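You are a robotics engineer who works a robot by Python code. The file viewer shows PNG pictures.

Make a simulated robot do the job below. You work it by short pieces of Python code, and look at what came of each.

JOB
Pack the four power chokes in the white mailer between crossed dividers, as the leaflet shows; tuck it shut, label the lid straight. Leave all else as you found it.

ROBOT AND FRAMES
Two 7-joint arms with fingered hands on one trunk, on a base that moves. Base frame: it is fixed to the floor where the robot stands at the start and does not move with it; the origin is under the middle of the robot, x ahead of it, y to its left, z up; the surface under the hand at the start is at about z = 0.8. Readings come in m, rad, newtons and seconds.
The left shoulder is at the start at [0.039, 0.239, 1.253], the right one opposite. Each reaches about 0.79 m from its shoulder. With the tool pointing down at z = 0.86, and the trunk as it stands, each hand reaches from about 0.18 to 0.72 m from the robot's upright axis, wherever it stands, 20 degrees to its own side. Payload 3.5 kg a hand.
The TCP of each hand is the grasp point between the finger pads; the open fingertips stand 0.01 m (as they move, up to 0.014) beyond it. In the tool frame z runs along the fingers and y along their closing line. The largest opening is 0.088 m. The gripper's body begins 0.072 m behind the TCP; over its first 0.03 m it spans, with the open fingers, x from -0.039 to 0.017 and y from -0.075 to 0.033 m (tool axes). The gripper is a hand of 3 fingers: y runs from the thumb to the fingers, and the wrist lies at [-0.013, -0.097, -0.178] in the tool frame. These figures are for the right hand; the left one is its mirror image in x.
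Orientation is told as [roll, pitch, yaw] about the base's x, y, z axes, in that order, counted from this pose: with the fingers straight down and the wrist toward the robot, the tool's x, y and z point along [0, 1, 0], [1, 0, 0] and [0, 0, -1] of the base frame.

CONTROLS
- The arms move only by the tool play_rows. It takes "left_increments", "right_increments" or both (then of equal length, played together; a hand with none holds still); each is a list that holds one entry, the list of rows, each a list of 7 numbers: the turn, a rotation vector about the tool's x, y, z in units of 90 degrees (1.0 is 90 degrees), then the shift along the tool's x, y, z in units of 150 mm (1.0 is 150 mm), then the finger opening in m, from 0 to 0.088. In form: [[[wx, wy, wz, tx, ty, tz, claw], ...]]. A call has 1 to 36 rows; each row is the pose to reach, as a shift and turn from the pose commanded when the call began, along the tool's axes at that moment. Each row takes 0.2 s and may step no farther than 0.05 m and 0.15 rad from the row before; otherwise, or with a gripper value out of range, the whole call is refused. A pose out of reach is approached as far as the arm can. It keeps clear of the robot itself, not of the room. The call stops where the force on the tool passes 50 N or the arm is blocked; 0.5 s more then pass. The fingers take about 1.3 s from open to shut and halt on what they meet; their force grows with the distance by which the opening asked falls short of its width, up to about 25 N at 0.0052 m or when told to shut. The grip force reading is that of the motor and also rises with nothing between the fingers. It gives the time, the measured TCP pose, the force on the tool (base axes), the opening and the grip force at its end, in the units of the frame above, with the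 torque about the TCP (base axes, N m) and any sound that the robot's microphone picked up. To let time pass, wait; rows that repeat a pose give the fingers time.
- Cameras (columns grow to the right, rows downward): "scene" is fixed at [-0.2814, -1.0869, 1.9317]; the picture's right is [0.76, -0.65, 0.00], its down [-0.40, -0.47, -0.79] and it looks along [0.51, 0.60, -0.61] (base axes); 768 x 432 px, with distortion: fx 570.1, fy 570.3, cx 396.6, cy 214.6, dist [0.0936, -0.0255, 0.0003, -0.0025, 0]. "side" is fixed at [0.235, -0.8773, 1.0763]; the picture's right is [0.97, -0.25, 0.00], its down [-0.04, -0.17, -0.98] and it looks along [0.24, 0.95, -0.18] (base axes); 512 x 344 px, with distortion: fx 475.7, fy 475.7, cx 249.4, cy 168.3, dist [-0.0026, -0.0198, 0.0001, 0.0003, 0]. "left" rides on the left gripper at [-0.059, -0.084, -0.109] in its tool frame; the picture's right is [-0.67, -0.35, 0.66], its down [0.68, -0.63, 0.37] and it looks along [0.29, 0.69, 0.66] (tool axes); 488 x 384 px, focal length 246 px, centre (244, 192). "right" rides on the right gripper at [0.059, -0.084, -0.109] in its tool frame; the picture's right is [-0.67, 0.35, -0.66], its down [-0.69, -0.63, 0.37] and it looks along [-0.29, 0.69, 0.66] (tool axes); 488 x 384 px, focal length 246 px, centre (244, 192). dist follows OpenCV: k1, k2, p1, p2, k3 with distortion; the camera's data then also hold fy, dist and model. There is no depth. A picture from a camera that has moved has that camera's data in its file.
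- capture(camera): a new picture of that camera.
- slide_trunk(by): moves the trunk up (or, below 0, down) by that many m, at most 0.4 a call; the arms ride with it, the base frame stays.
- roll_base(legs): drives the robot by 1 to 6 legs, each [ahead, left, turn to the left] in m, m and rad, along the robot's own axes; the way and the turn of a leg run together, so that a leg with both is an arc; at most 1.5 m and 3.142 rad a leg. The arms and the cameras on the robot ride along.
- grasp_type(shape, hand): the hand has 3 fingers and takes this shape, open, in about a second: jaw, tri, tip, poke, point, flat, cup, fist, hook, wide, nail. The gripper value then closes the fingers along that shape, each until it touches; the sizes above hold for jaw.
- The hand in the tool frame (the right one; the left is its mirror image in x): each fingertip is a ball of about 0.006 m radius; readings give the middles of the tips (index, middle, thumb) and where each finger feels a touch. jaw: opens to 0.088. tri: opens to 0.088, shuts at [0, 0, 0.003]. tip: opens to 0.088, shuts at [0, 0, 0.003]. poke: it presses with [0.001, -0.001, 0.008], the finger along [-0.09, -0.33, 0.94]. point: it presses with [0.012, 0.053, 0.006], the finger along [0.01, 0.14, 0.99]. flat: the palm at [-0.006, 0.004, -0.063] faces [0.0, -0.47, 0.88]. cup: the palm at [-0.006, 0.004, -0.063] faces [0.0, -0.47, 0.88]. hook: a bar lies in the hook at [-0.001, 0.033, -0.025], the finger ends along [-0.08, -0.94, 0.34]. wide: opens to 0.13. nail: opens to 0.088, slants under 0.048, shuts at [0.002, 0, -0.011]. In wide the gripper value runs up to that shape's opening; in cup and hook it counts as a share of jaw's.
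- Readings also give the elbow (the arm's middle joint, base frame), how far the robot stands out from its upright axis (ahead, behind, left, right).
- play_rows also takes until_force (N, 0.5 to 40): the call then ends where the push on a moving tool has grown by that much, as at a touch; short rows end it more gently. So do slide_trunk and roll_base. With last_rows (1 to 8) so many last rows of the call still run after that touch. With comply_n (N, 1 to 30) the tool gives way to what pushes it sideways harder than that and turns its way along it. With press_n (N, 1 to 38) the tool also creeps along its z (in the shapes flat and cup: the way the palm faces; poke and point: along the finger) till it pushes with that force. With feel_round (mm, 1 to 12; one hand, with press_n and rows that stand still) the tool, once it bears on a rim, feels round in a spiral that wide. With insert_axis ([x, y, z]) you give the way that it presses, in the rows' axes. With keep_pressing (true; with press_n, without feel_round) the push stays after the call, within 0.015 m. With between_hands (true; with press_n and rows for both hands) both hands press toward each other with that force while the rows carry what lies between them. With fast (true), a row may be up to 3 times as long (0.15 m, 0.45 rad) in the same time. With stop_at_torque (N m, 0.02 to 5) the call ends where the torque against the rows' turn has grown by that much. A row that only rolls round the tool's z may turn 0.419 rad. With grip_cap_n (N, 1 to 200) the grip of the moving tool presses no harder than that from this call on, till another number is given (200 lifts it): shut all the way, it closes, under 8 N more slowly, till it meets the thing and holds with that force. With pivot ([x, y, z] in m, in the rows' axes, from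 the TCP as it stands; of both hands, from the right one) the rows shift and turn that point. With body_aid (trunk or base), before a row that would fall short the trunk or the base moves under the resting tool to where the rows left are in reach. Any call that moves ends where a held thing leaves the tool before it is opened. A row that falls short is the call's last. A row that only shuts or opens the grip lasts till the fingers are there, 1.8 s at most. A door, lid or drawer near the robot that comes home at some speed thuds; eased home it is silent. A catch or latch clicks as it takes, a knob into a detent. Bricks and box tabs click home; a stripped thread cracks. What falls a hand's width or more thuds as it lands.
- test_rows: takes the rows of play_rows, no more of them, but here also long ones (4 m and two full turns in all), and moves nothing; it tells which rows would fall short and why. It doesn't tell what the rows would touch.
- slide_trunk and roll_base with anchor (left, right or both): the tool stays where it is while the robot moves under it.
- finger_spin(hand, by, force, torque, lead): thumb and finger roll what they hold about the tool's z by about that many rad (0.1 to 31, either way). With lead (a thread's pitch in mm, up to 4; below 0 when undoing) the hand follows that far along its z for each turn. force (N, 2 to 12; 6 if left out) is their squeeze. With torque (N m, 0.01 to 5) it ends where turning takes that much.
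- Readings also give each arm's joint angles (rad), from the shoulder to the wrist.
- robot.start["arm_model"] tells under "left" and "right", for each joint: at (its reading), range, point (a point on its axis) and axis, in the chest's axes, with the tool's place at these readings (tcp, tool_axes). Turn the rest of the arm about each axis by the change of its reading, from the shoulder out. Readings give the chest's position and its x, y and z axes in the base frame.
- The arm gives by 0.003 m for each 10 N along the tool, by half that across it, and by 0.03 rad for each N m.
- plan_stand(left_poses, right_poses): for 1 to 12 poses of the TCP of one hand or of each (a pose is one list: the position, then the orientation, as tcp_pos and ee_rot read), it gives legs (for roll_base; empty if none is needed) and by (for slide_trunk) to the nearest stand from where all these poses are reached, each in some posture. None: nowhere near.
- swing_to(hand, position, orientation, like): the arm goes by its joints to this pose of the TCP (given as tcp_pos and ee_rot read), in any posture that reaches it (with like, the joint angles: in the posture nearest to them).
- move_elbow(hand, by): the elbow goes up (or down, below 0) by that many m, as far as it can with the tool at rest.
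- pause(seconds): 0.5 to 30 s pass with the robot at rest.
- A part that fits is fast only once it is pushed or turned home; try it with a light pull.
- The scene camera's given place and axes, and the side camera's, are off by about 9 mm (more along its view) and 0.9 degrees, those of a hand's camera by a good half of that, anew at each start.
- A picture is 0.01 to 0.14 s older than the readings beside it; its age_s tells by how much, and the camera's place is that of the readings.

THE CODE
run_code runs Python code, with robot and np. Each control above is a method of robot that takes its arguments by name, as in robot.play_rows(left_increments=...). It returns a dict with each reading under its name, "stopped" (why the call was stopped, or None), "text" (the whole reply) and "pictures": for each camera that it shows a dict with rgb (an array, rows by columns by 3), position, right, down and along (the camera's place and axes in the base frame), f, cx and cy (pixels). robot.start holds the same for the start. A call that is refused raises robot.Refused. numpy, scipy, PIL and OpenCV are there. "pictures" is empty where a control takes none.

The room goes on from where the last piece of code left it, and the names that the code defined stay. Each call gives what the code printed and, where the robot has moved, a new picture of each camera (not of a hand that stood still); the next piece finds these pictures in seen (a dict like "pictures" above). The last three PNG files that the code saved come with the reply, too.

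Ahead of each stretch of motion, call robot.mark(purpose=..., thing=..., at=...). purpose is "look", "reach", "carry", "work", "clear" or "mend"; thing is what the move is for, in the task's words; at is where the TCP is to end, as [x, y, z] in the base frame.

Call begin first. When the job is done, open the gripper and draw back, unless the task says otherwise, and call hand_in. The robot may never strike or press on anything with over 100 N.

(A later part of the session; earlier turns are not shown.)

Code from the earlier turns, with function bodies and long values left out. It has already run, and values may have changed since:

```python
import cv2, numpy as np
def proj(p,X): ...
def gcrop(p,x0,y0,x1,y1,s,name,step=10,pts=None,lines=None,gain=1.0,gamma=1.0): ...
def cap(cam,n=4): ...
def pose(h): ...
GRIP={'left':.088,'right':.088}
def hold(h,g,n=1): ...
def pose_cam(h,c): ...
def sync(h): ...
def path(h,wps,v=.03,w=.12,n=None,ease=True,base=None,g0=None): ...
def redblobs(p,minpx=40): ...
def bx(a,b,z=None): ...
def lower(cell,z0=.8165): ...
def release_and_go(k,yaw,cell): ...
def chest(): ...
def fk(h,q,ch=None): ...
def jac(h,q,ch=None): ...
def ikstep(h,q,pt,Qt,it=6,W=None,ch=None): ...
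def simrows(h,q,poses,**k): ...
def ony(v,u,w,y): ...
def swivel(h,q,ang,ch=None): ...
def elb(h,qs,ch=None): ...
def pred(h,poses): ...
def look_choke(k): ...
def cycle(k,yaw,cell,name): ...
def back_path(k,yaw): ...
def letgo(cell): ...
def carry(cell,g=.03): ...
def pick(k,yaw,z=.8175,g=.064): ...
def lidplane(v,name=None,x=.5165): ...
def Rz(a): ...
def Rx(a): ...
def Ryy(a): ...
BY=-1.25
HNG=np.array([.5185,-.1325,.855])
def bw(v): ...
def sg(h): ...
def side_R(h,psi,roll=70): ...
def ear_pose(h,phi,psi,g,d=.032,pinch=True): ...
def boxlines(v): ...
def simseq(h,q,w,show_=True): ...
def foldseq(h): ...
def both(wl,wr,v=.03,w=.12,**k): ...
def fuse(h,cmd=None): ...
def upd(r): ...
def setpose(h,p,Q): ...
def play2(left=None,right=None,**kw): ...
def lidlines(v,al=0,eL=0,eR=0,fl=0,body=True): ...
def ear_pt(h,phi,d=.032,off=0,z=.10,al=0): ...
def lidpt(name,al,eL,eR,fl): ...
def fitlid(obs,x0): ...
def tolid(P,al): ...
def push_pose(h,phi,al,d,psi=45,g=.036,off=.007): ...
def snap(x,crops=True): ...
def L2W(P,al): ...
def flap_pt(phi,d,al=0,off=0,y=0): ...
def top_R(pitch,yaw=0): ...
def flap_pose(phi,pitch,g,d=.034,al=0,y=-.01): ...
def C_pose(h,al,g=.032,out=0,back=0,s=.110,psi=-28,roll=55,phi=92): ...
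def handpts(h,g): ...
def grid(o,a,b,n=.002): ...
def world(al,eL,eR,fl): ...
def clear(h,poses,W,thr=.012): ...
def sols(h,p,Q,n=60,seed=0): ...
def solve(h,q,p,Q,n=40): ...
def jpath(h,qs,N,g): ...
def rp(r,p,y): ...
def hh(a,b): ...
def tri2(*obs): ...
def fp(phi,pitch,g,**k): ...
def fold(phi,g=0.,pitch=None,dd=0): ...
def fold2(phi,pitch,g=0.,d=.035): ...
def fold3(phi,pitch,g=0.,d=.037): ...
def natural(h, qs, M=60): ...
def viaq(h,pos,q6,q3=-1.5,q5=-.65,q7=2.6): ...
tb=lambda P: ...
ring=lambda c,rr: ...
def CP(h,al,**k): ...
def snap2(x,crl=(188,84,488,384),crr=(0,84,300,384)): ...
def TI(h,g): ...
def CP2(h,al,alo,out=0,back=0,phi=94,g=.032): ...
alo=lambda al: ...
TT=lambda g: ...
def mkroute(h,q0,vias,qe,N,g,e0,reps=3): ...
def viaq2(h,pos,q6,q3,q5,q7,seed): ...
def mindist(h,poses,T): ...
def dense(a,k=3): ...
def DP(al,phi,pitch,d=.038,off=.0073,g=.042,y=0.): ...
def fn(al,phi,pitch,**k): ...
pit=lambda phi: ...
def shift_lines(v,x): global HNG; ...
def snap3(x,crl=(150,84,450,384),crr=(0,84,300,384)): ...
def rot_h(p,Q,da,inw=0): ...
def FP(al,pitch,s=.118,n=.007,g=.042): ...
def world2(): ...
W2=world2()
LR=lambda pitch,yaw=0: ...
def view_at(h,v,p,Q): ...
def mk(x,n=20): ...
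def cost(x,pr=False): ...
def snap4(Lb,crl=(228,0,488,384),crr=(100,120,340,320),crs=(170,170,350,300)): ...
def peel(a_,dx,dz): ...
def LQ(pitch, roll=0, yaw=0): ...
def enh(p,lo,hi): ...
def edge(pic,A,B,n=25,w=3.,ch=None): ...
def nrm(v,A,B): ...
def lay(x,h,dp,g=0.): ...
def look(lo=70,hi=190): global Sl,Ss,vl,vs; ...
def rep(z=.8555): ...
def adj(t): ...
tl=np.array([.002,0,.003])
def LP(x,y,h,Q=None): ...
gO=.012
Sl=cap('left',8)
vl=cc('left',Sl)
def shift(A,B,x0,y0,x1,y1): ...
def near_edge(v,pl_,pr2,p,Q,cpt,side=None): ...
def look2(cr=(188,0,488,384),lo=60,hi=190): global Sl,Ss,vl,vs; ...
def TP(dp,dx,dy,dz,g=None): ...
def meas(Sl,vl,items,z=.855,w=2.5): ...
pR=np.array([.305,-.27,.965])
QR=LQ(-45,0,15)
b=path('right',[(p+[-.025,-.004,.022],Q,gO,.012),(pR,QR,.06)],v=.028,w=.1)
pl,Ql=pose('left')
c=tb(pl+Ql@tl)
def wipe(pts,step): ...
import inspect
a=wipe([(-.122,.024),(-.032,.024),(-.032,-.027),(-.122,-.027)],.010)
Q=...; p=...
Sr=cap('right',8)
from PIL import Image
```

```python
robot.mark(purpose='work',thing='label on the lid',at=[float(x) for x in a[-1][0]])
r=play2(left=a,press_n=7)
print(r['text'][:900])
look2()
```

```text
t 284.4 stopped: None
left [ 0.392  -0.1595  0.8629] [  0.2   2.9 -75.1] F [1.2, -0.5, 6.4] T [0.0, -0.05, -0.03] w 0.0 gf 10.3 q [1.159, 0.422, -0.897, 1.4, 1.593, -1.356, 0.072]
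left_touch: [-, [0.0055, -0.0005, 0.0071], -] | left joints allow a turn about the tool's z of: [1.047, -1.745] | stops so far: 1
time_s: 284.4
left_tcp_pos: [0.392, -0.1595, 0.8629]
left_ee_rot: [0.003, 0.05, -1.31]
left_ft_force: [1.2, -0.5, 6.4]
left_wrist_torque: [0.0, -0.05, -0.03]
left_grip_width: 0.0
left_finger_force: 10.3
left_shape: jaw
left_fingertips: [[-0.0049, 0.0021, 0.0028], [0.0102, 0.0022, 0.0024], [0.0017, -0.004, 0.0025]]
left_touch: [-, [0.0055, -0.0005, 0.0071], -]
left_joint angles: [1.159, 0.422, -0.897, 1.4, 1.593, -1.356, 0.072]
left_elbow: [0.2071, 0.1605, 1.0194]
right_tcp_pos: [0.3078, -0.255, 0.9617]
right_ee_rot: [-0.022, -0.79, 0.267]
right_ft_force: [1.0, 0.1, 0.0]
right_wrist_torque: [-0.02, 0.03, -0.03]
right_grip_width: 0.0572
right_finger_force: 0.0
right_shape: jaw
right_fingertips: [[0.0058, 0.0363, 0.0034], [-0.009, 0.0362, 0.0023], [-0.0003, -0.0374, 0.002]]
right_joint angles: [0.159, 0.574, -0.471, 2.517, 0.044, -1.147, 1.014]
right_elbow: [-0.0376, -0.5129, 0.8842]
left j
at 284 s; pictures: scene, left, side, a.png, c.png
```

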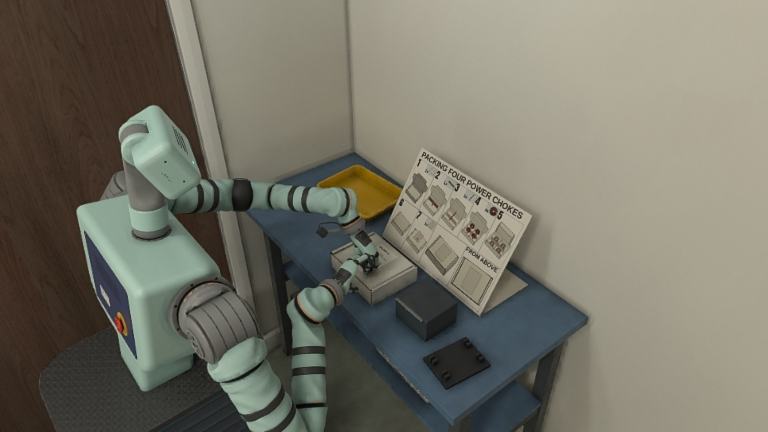

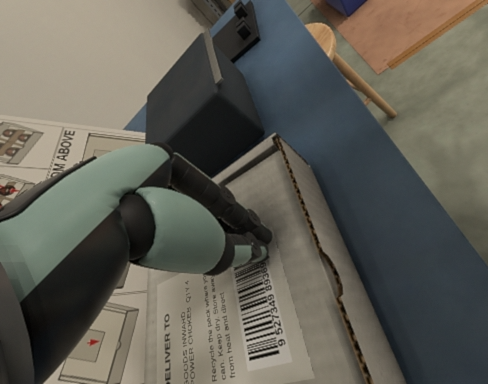

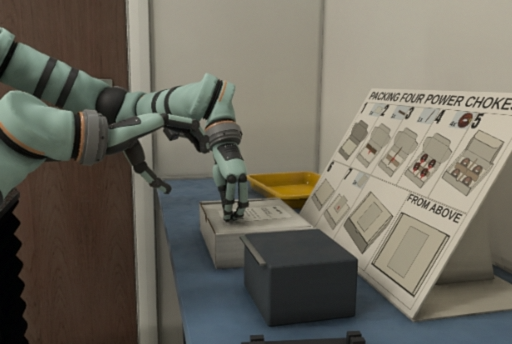

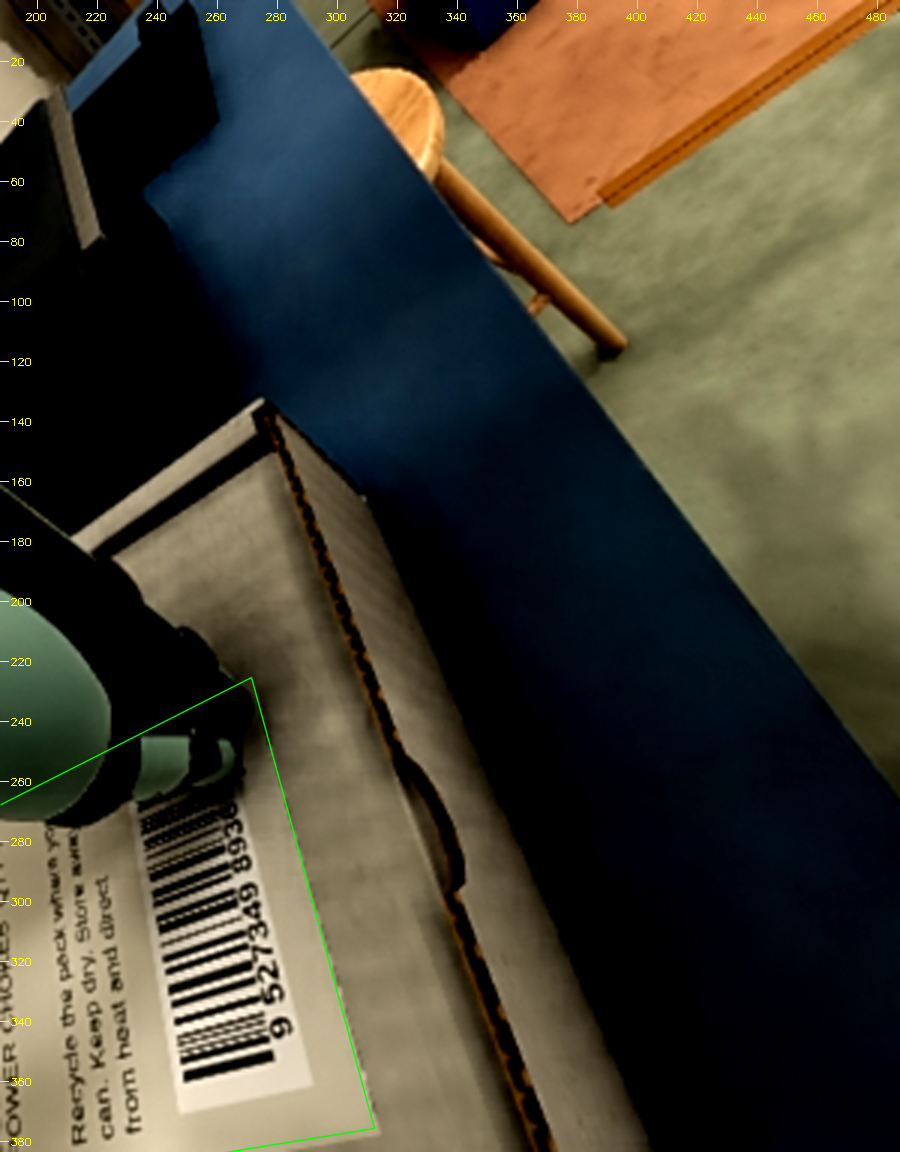

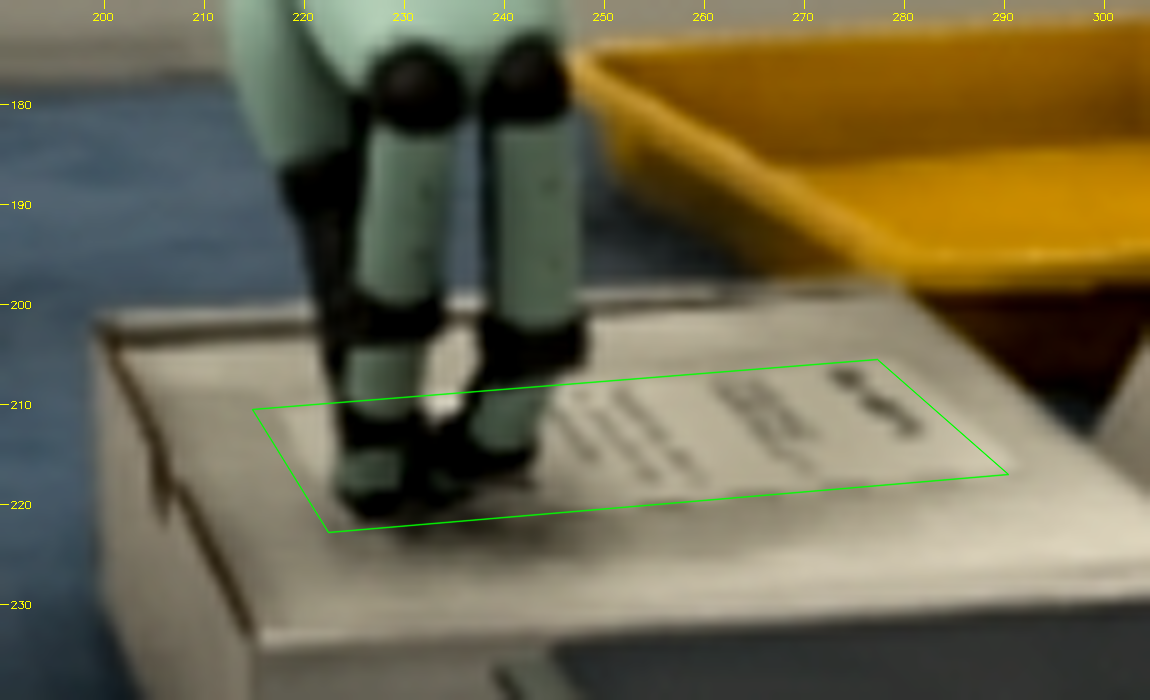

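```python
pl,Ql=sync('left')
a=path('left',[(pl+[0,0.003,.025],Ql,0.),(np.array([.415,-.12,.935]),Ql,.06),(np.array([.43,-.06,.965]),Ql,.06)],v=.025)
print(len(a)); hh(a,hold('right',.06,len(a)))
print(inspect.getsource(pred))
try:
    print(pred('left',a))
except Exception as e: print(e)
```

```text
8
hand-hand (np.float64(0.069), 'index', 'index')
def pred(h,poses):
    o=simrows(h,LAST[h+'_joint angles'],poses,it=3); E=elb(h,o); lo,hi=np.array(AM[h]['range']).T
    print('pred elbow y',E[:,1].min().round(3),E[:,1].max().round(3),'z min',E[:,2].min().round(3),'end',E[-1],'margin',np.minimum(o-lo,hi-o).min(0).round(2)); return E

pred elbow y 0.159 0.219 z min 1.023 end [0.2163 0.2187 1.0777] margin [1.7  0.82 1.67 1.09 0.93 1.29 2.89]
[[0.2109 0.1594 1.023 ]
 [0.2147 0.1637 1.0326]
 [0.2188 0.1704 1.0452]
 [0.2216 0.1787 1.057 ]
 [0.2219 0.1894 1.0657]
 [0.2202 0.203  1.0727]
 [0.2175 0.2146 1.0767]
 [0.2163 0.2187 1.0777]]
at 284 s; pictures: none, as the robot has not moved
```

```python
robot.mark(purpose='clear',thing='labelled white mailer',at=[.43,-.06,.965])
r=play2(left=a)
print(r['text'][:300])
look2(cr=(88,60,388,384))
Sr=cap('right',8)
gcrop(enh(Sr,30,200),0,0,488,384,2,'b.png',step=40)
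```

```text
t 286.4 stopped: None
left [ 0.429  -0.0602  0.9622] [  0.    2.9 -75.2] F [-0.4, 0.8, 0.4] T [-0.01, 0.01, -0.04] w 0.06 gf 0.1 q [1.258, 0.674, -0.77, 1.433, 1.934, -1.56, 0.014]
left joints allow a turn about the tool's z of: [1.222, -2.793] | stops so far: 1
time_s: 286.4
left_tcp_pos: [0.429, -0.0602, 0.9622]
left_ee_rot: [0.0, 0.051, -1.312]
left_ft_force: [-0.4, 0.8, 0.4]
left_wrist_torque: [-0.01, 0.01, -0.04]
left_grip_width: 0.06
left_finger_force: 0.1
left_shape: jaw
left_fingertips: [[-0.005, 0.0358, 0.0025], [0.009, 0.0371, 0.0026], [0.0002, -0
at 286 s; pictures: scene, left, side, a.png, c.png, b.png
```

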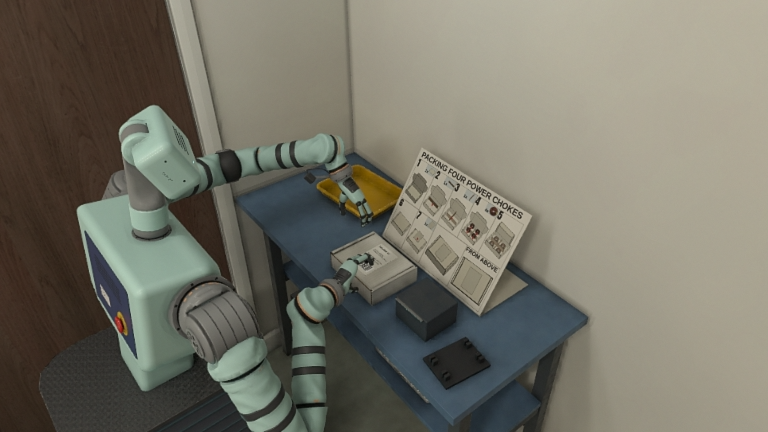

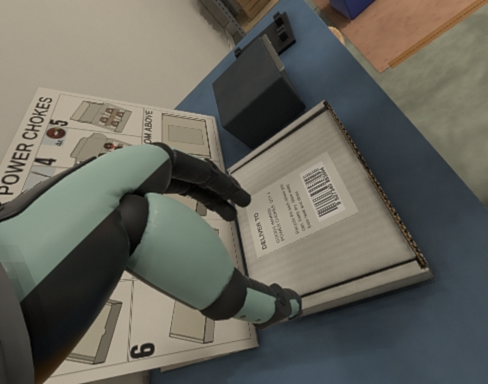

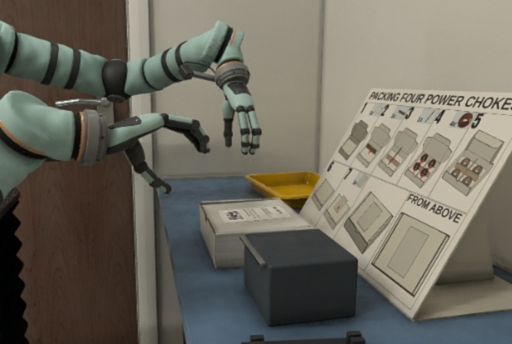

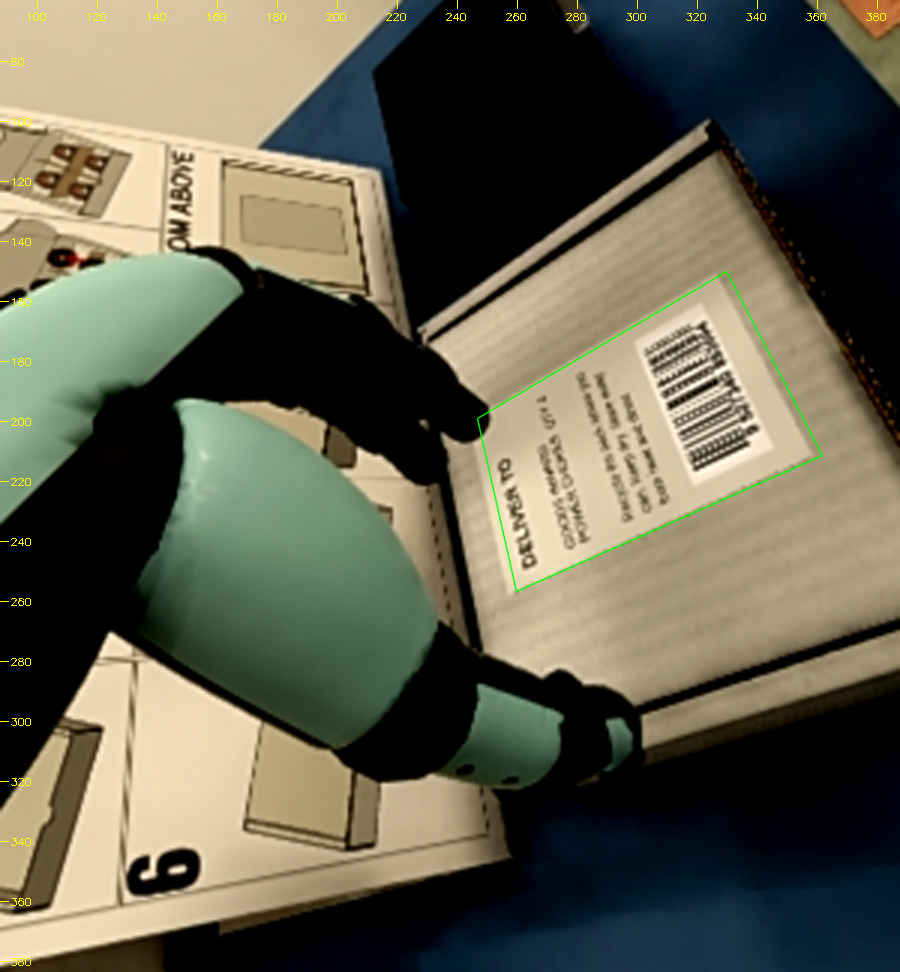

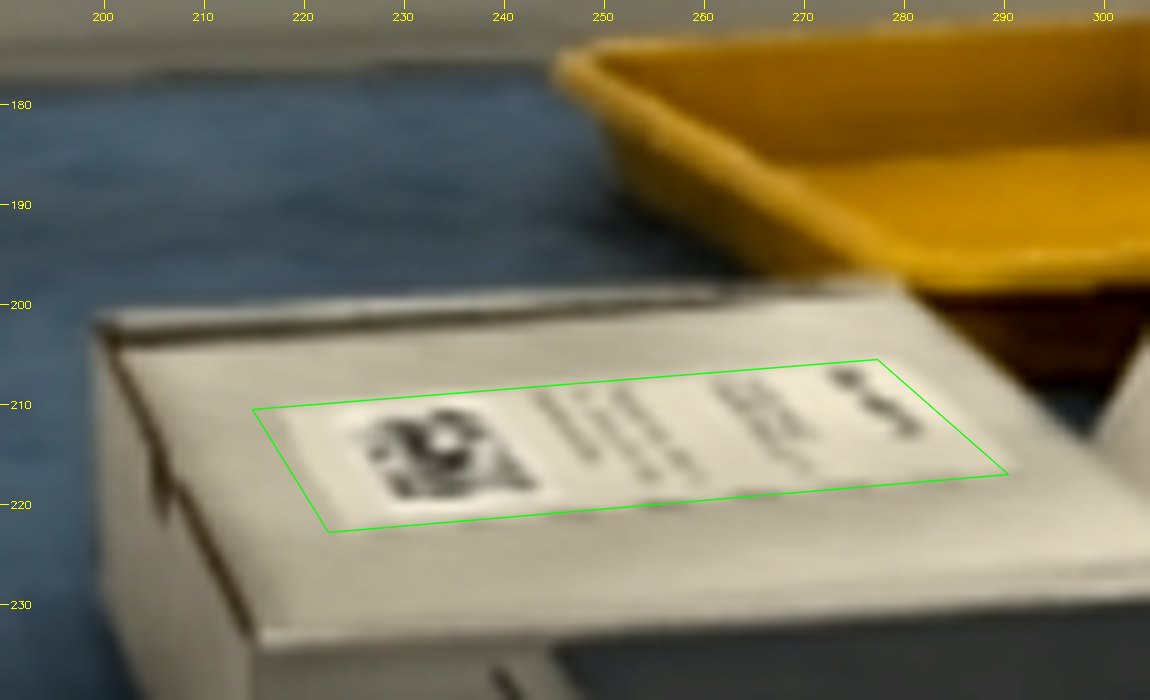

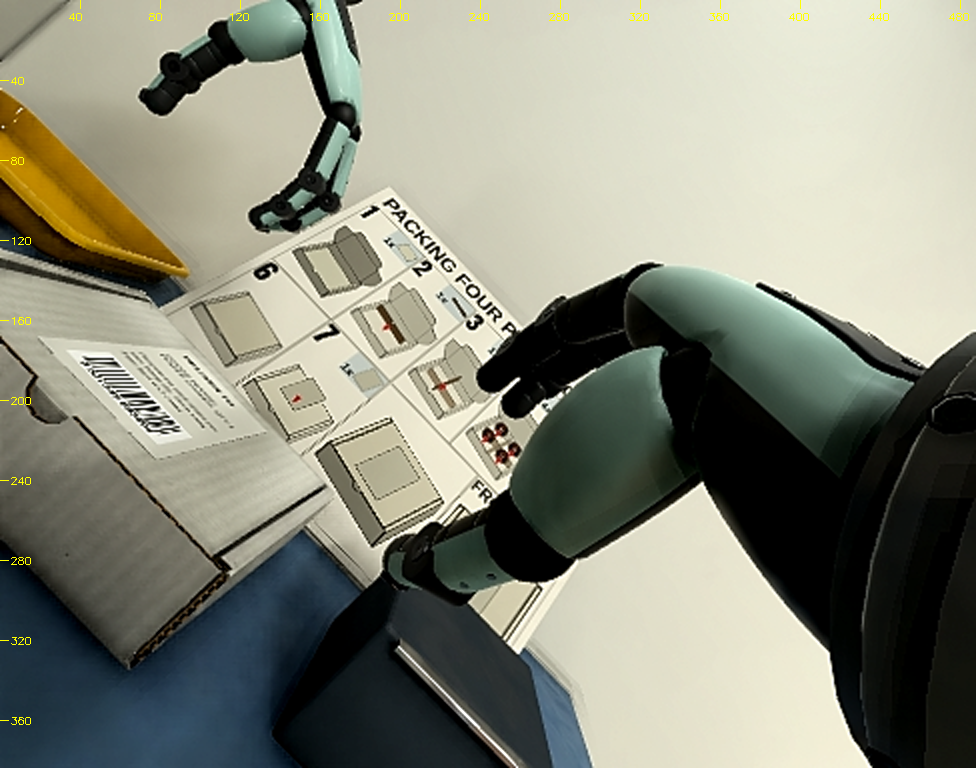

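```python
import cv2
from PIL import Image
st=robot.start['pictures']
Sc=cap('scene',6); Sd=cap('side',6)
def u8(x): return np.clip(x,0,255).astype(np.uint8)
A=np.hstack([u8(st['scene']['rgb'])[120:432,220:620],u8(Sc['rgb'])[120:432,220:620]])
B=np.hstack([u8(st['side']['rgb'])[60:344,112:512],u8(Sd['rgb'])[60:344,112:512]])
Image.fromarray(np.vstack([A,B])).resize((1440,int(596*1.8)),Image.LANCZOS).save('a.png')
# rectified lid
xs=np.arange(.02,-.18,-.00025); ys=np.arange(.12,-.12,-.00025)
X,Y=np.meshgrid(xs,ys,indexing='ij')
Pb=np.stack([X,Y,.028*X+.001],-1).reshape(-1,3)
Pw=HNG+Pb@Rz(BY).T
uv=np.array(proj(vl,Pw)).reshape(X.shape+(2,)).astype(np.float32)
im=cv2.remap(u8(Sl['rgb']),uv[...,0],uv[...,1],cv2.INTER_CUBIC)
im=u8((im.astype(float)-60)*255/130)
Image.fromarray(im).save('b.png')
```

```text
at 286 s; pictures: a.png, b.png
```

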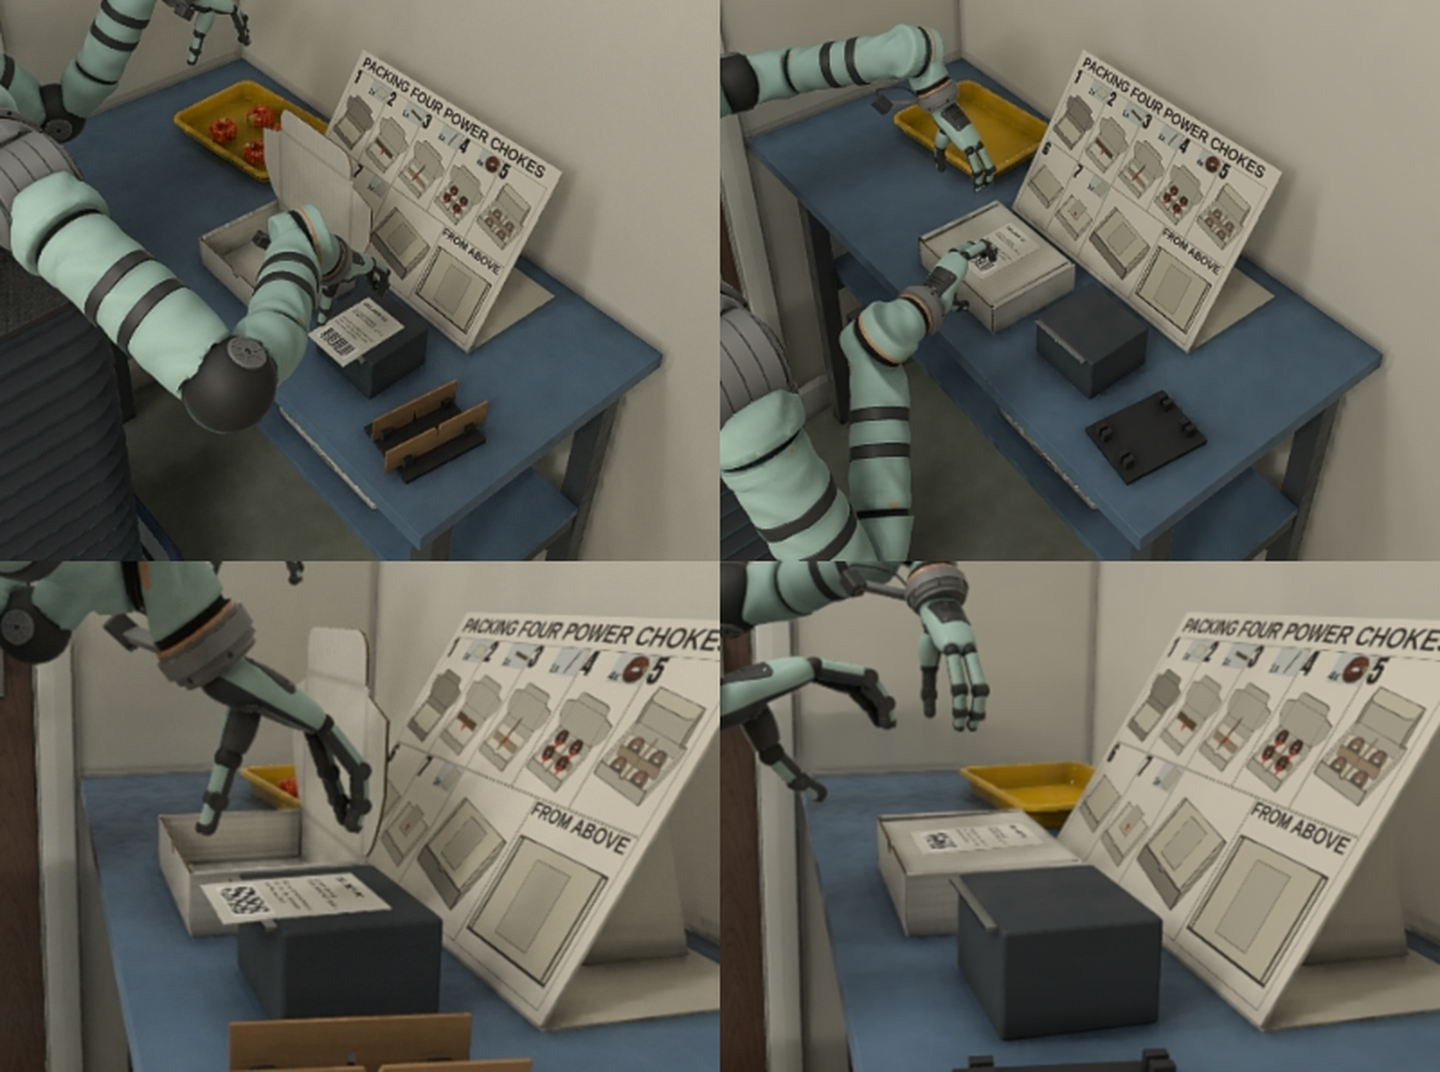

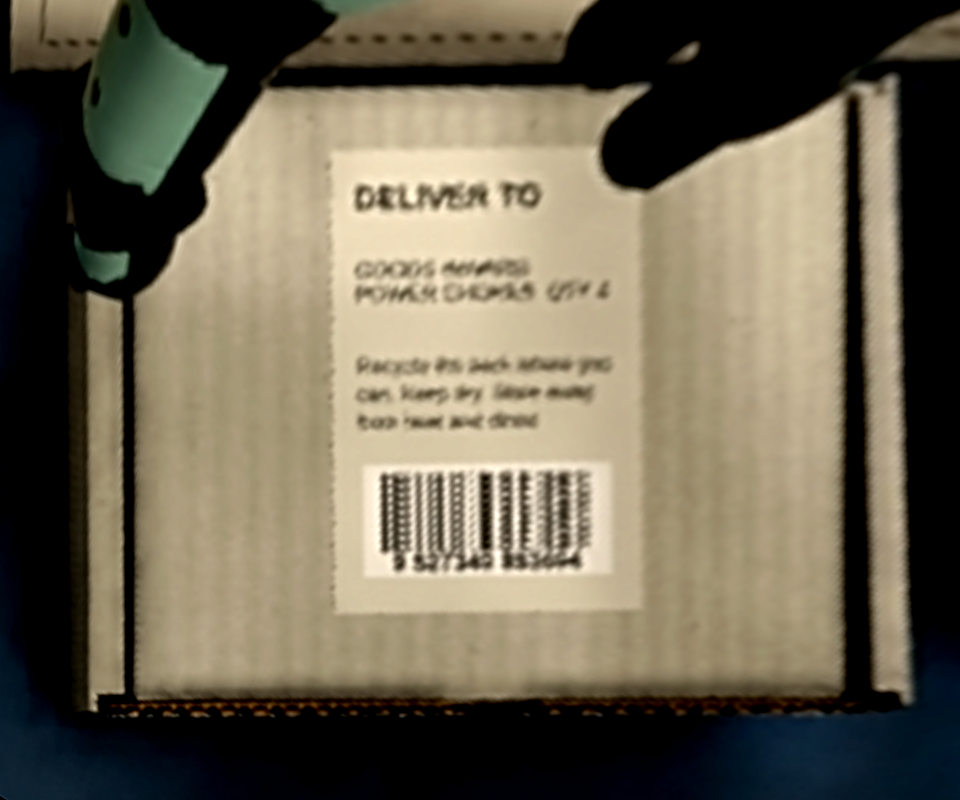

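```python
Sr=cap('right',10)
im=u8(Sr['rgb'])[85:290,85:290]
Image.fromarray(im).resize((1230,1230),Image.LANCZOS).rotate(38,resample=Image.BICUBIC).save('a.png')
Sd=cap('side',10)
Image.fromarray(u8(Sd['rgb'])[80:330,290:512]).resize((1110,1250),Image.LANCZOS).save('b.png')
Image.fromarray(u8(st['right']['rgb'])).resize((976,768),Image.LANCZOS).save('c.png')
```

```text
at 286 s; pictures: a.png, b.png, c.png
```

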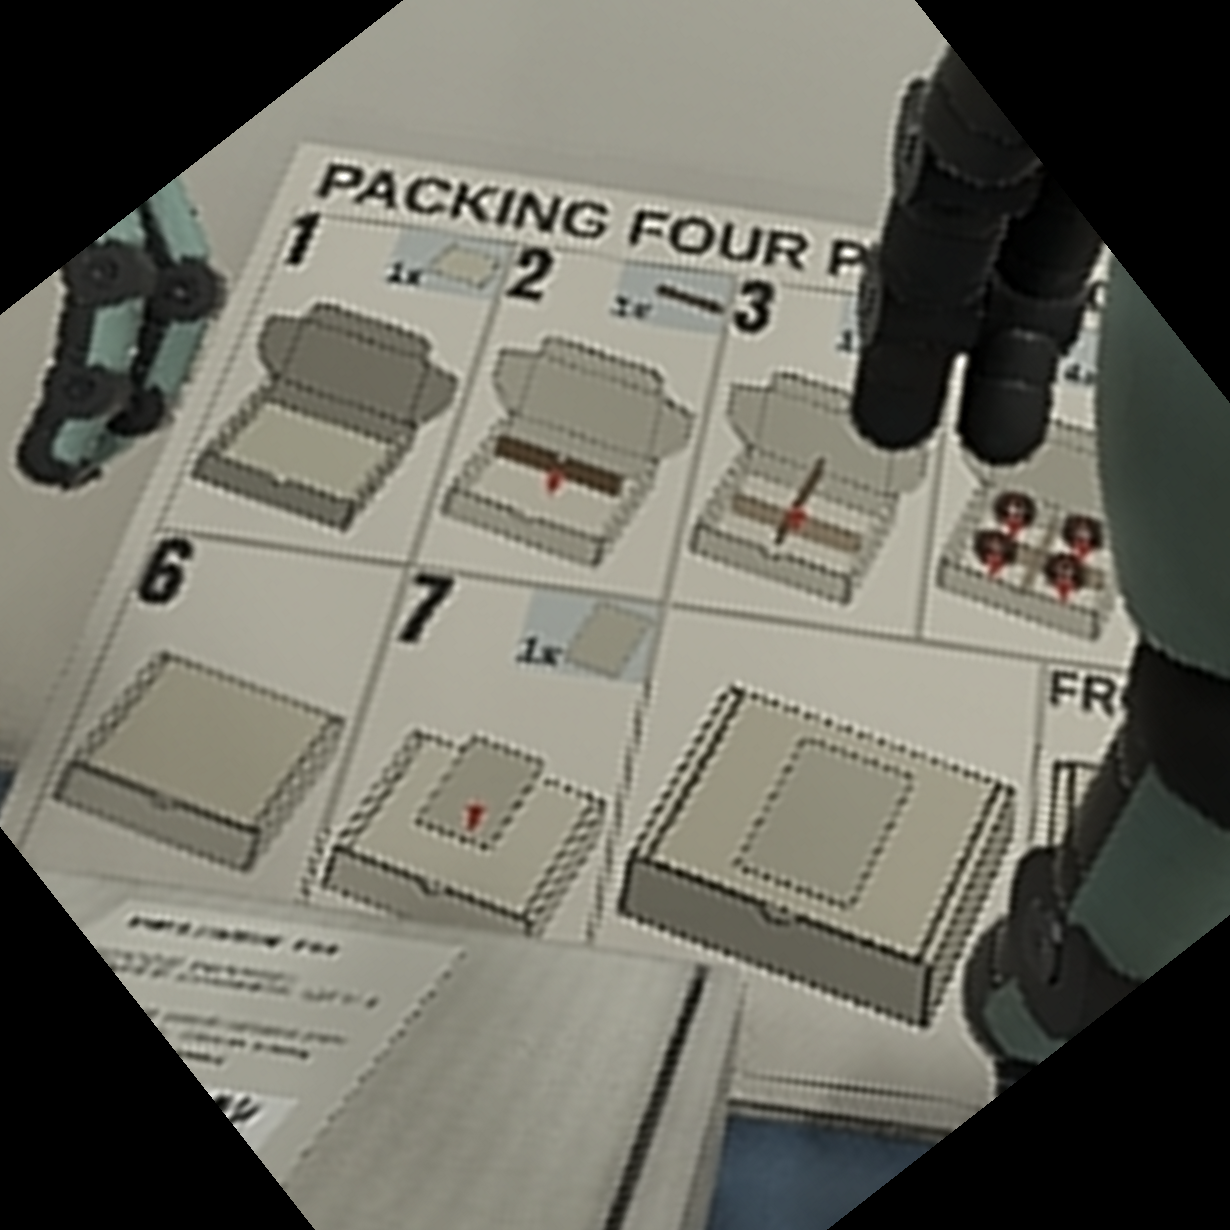

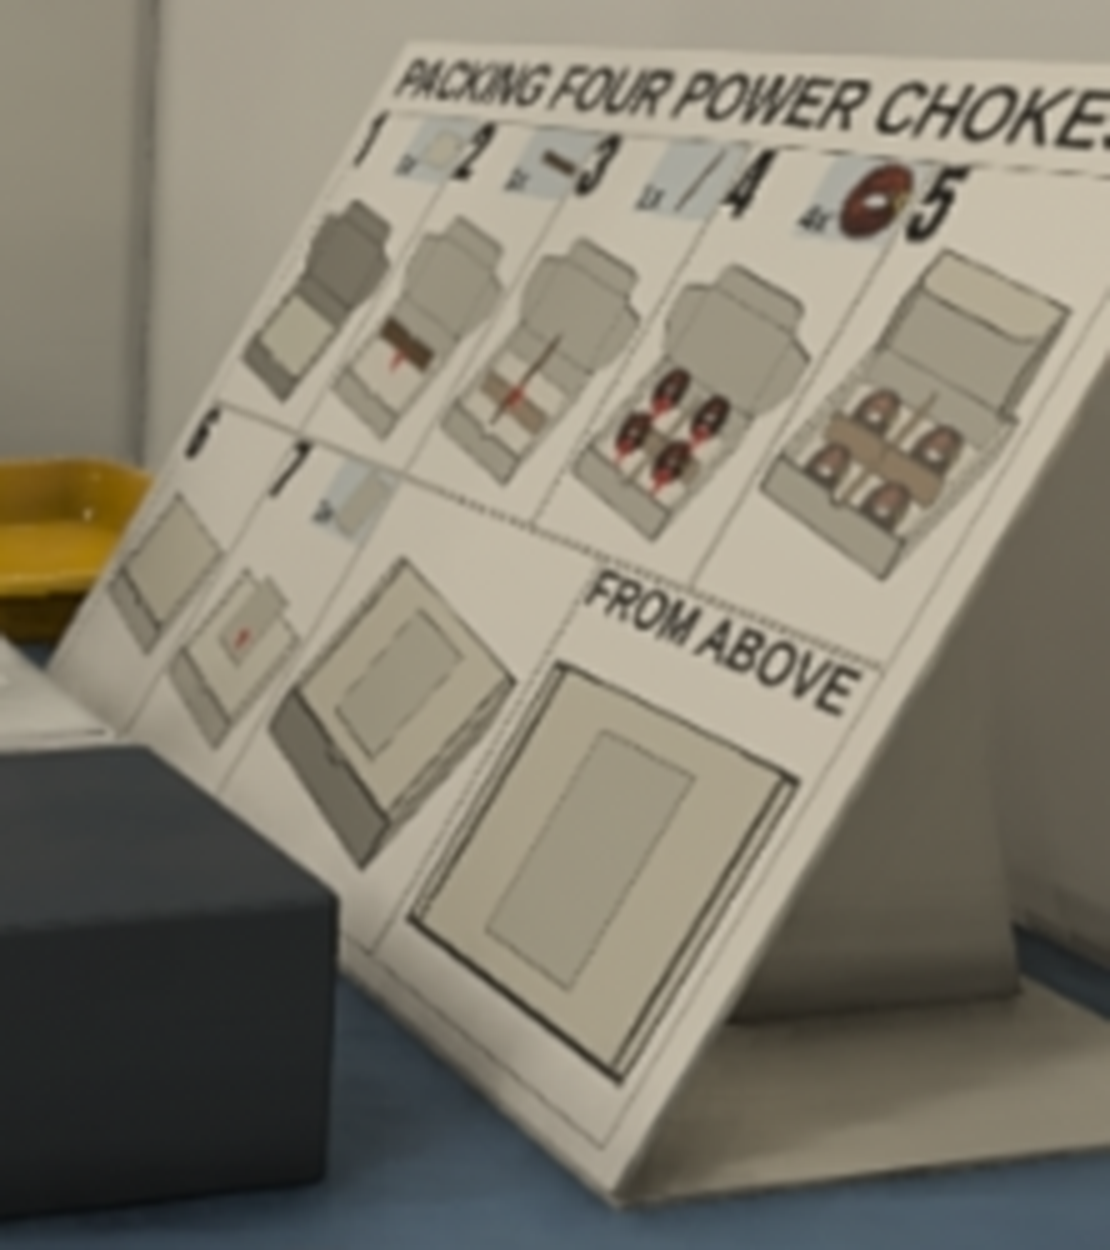

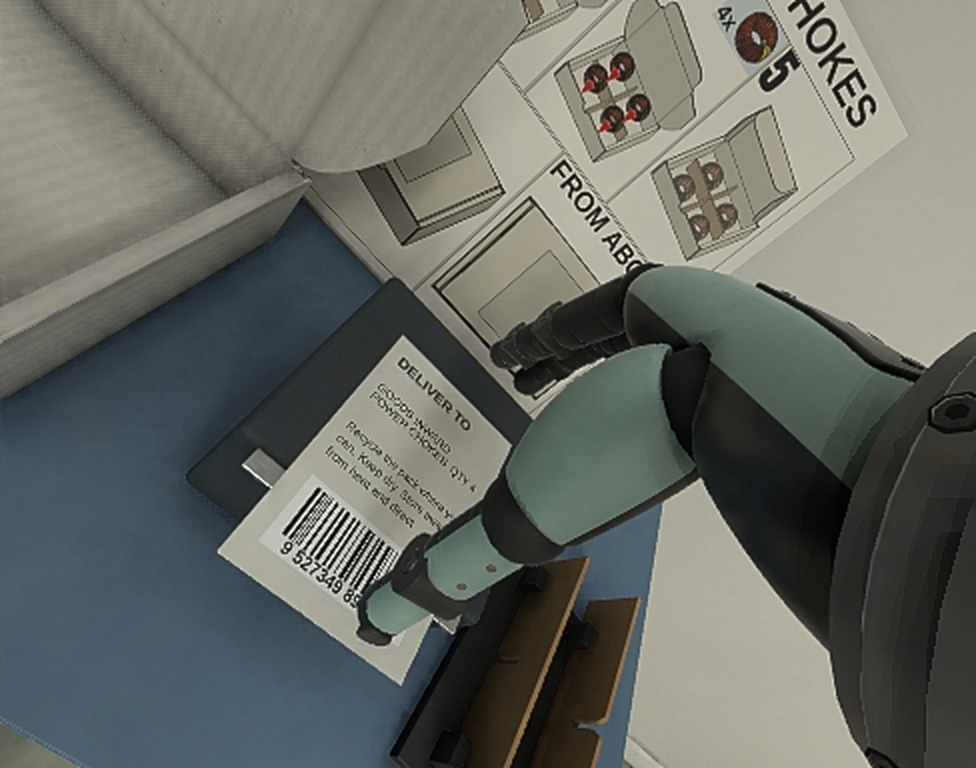

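Request:
hand_in()

```text
Handed in.
```

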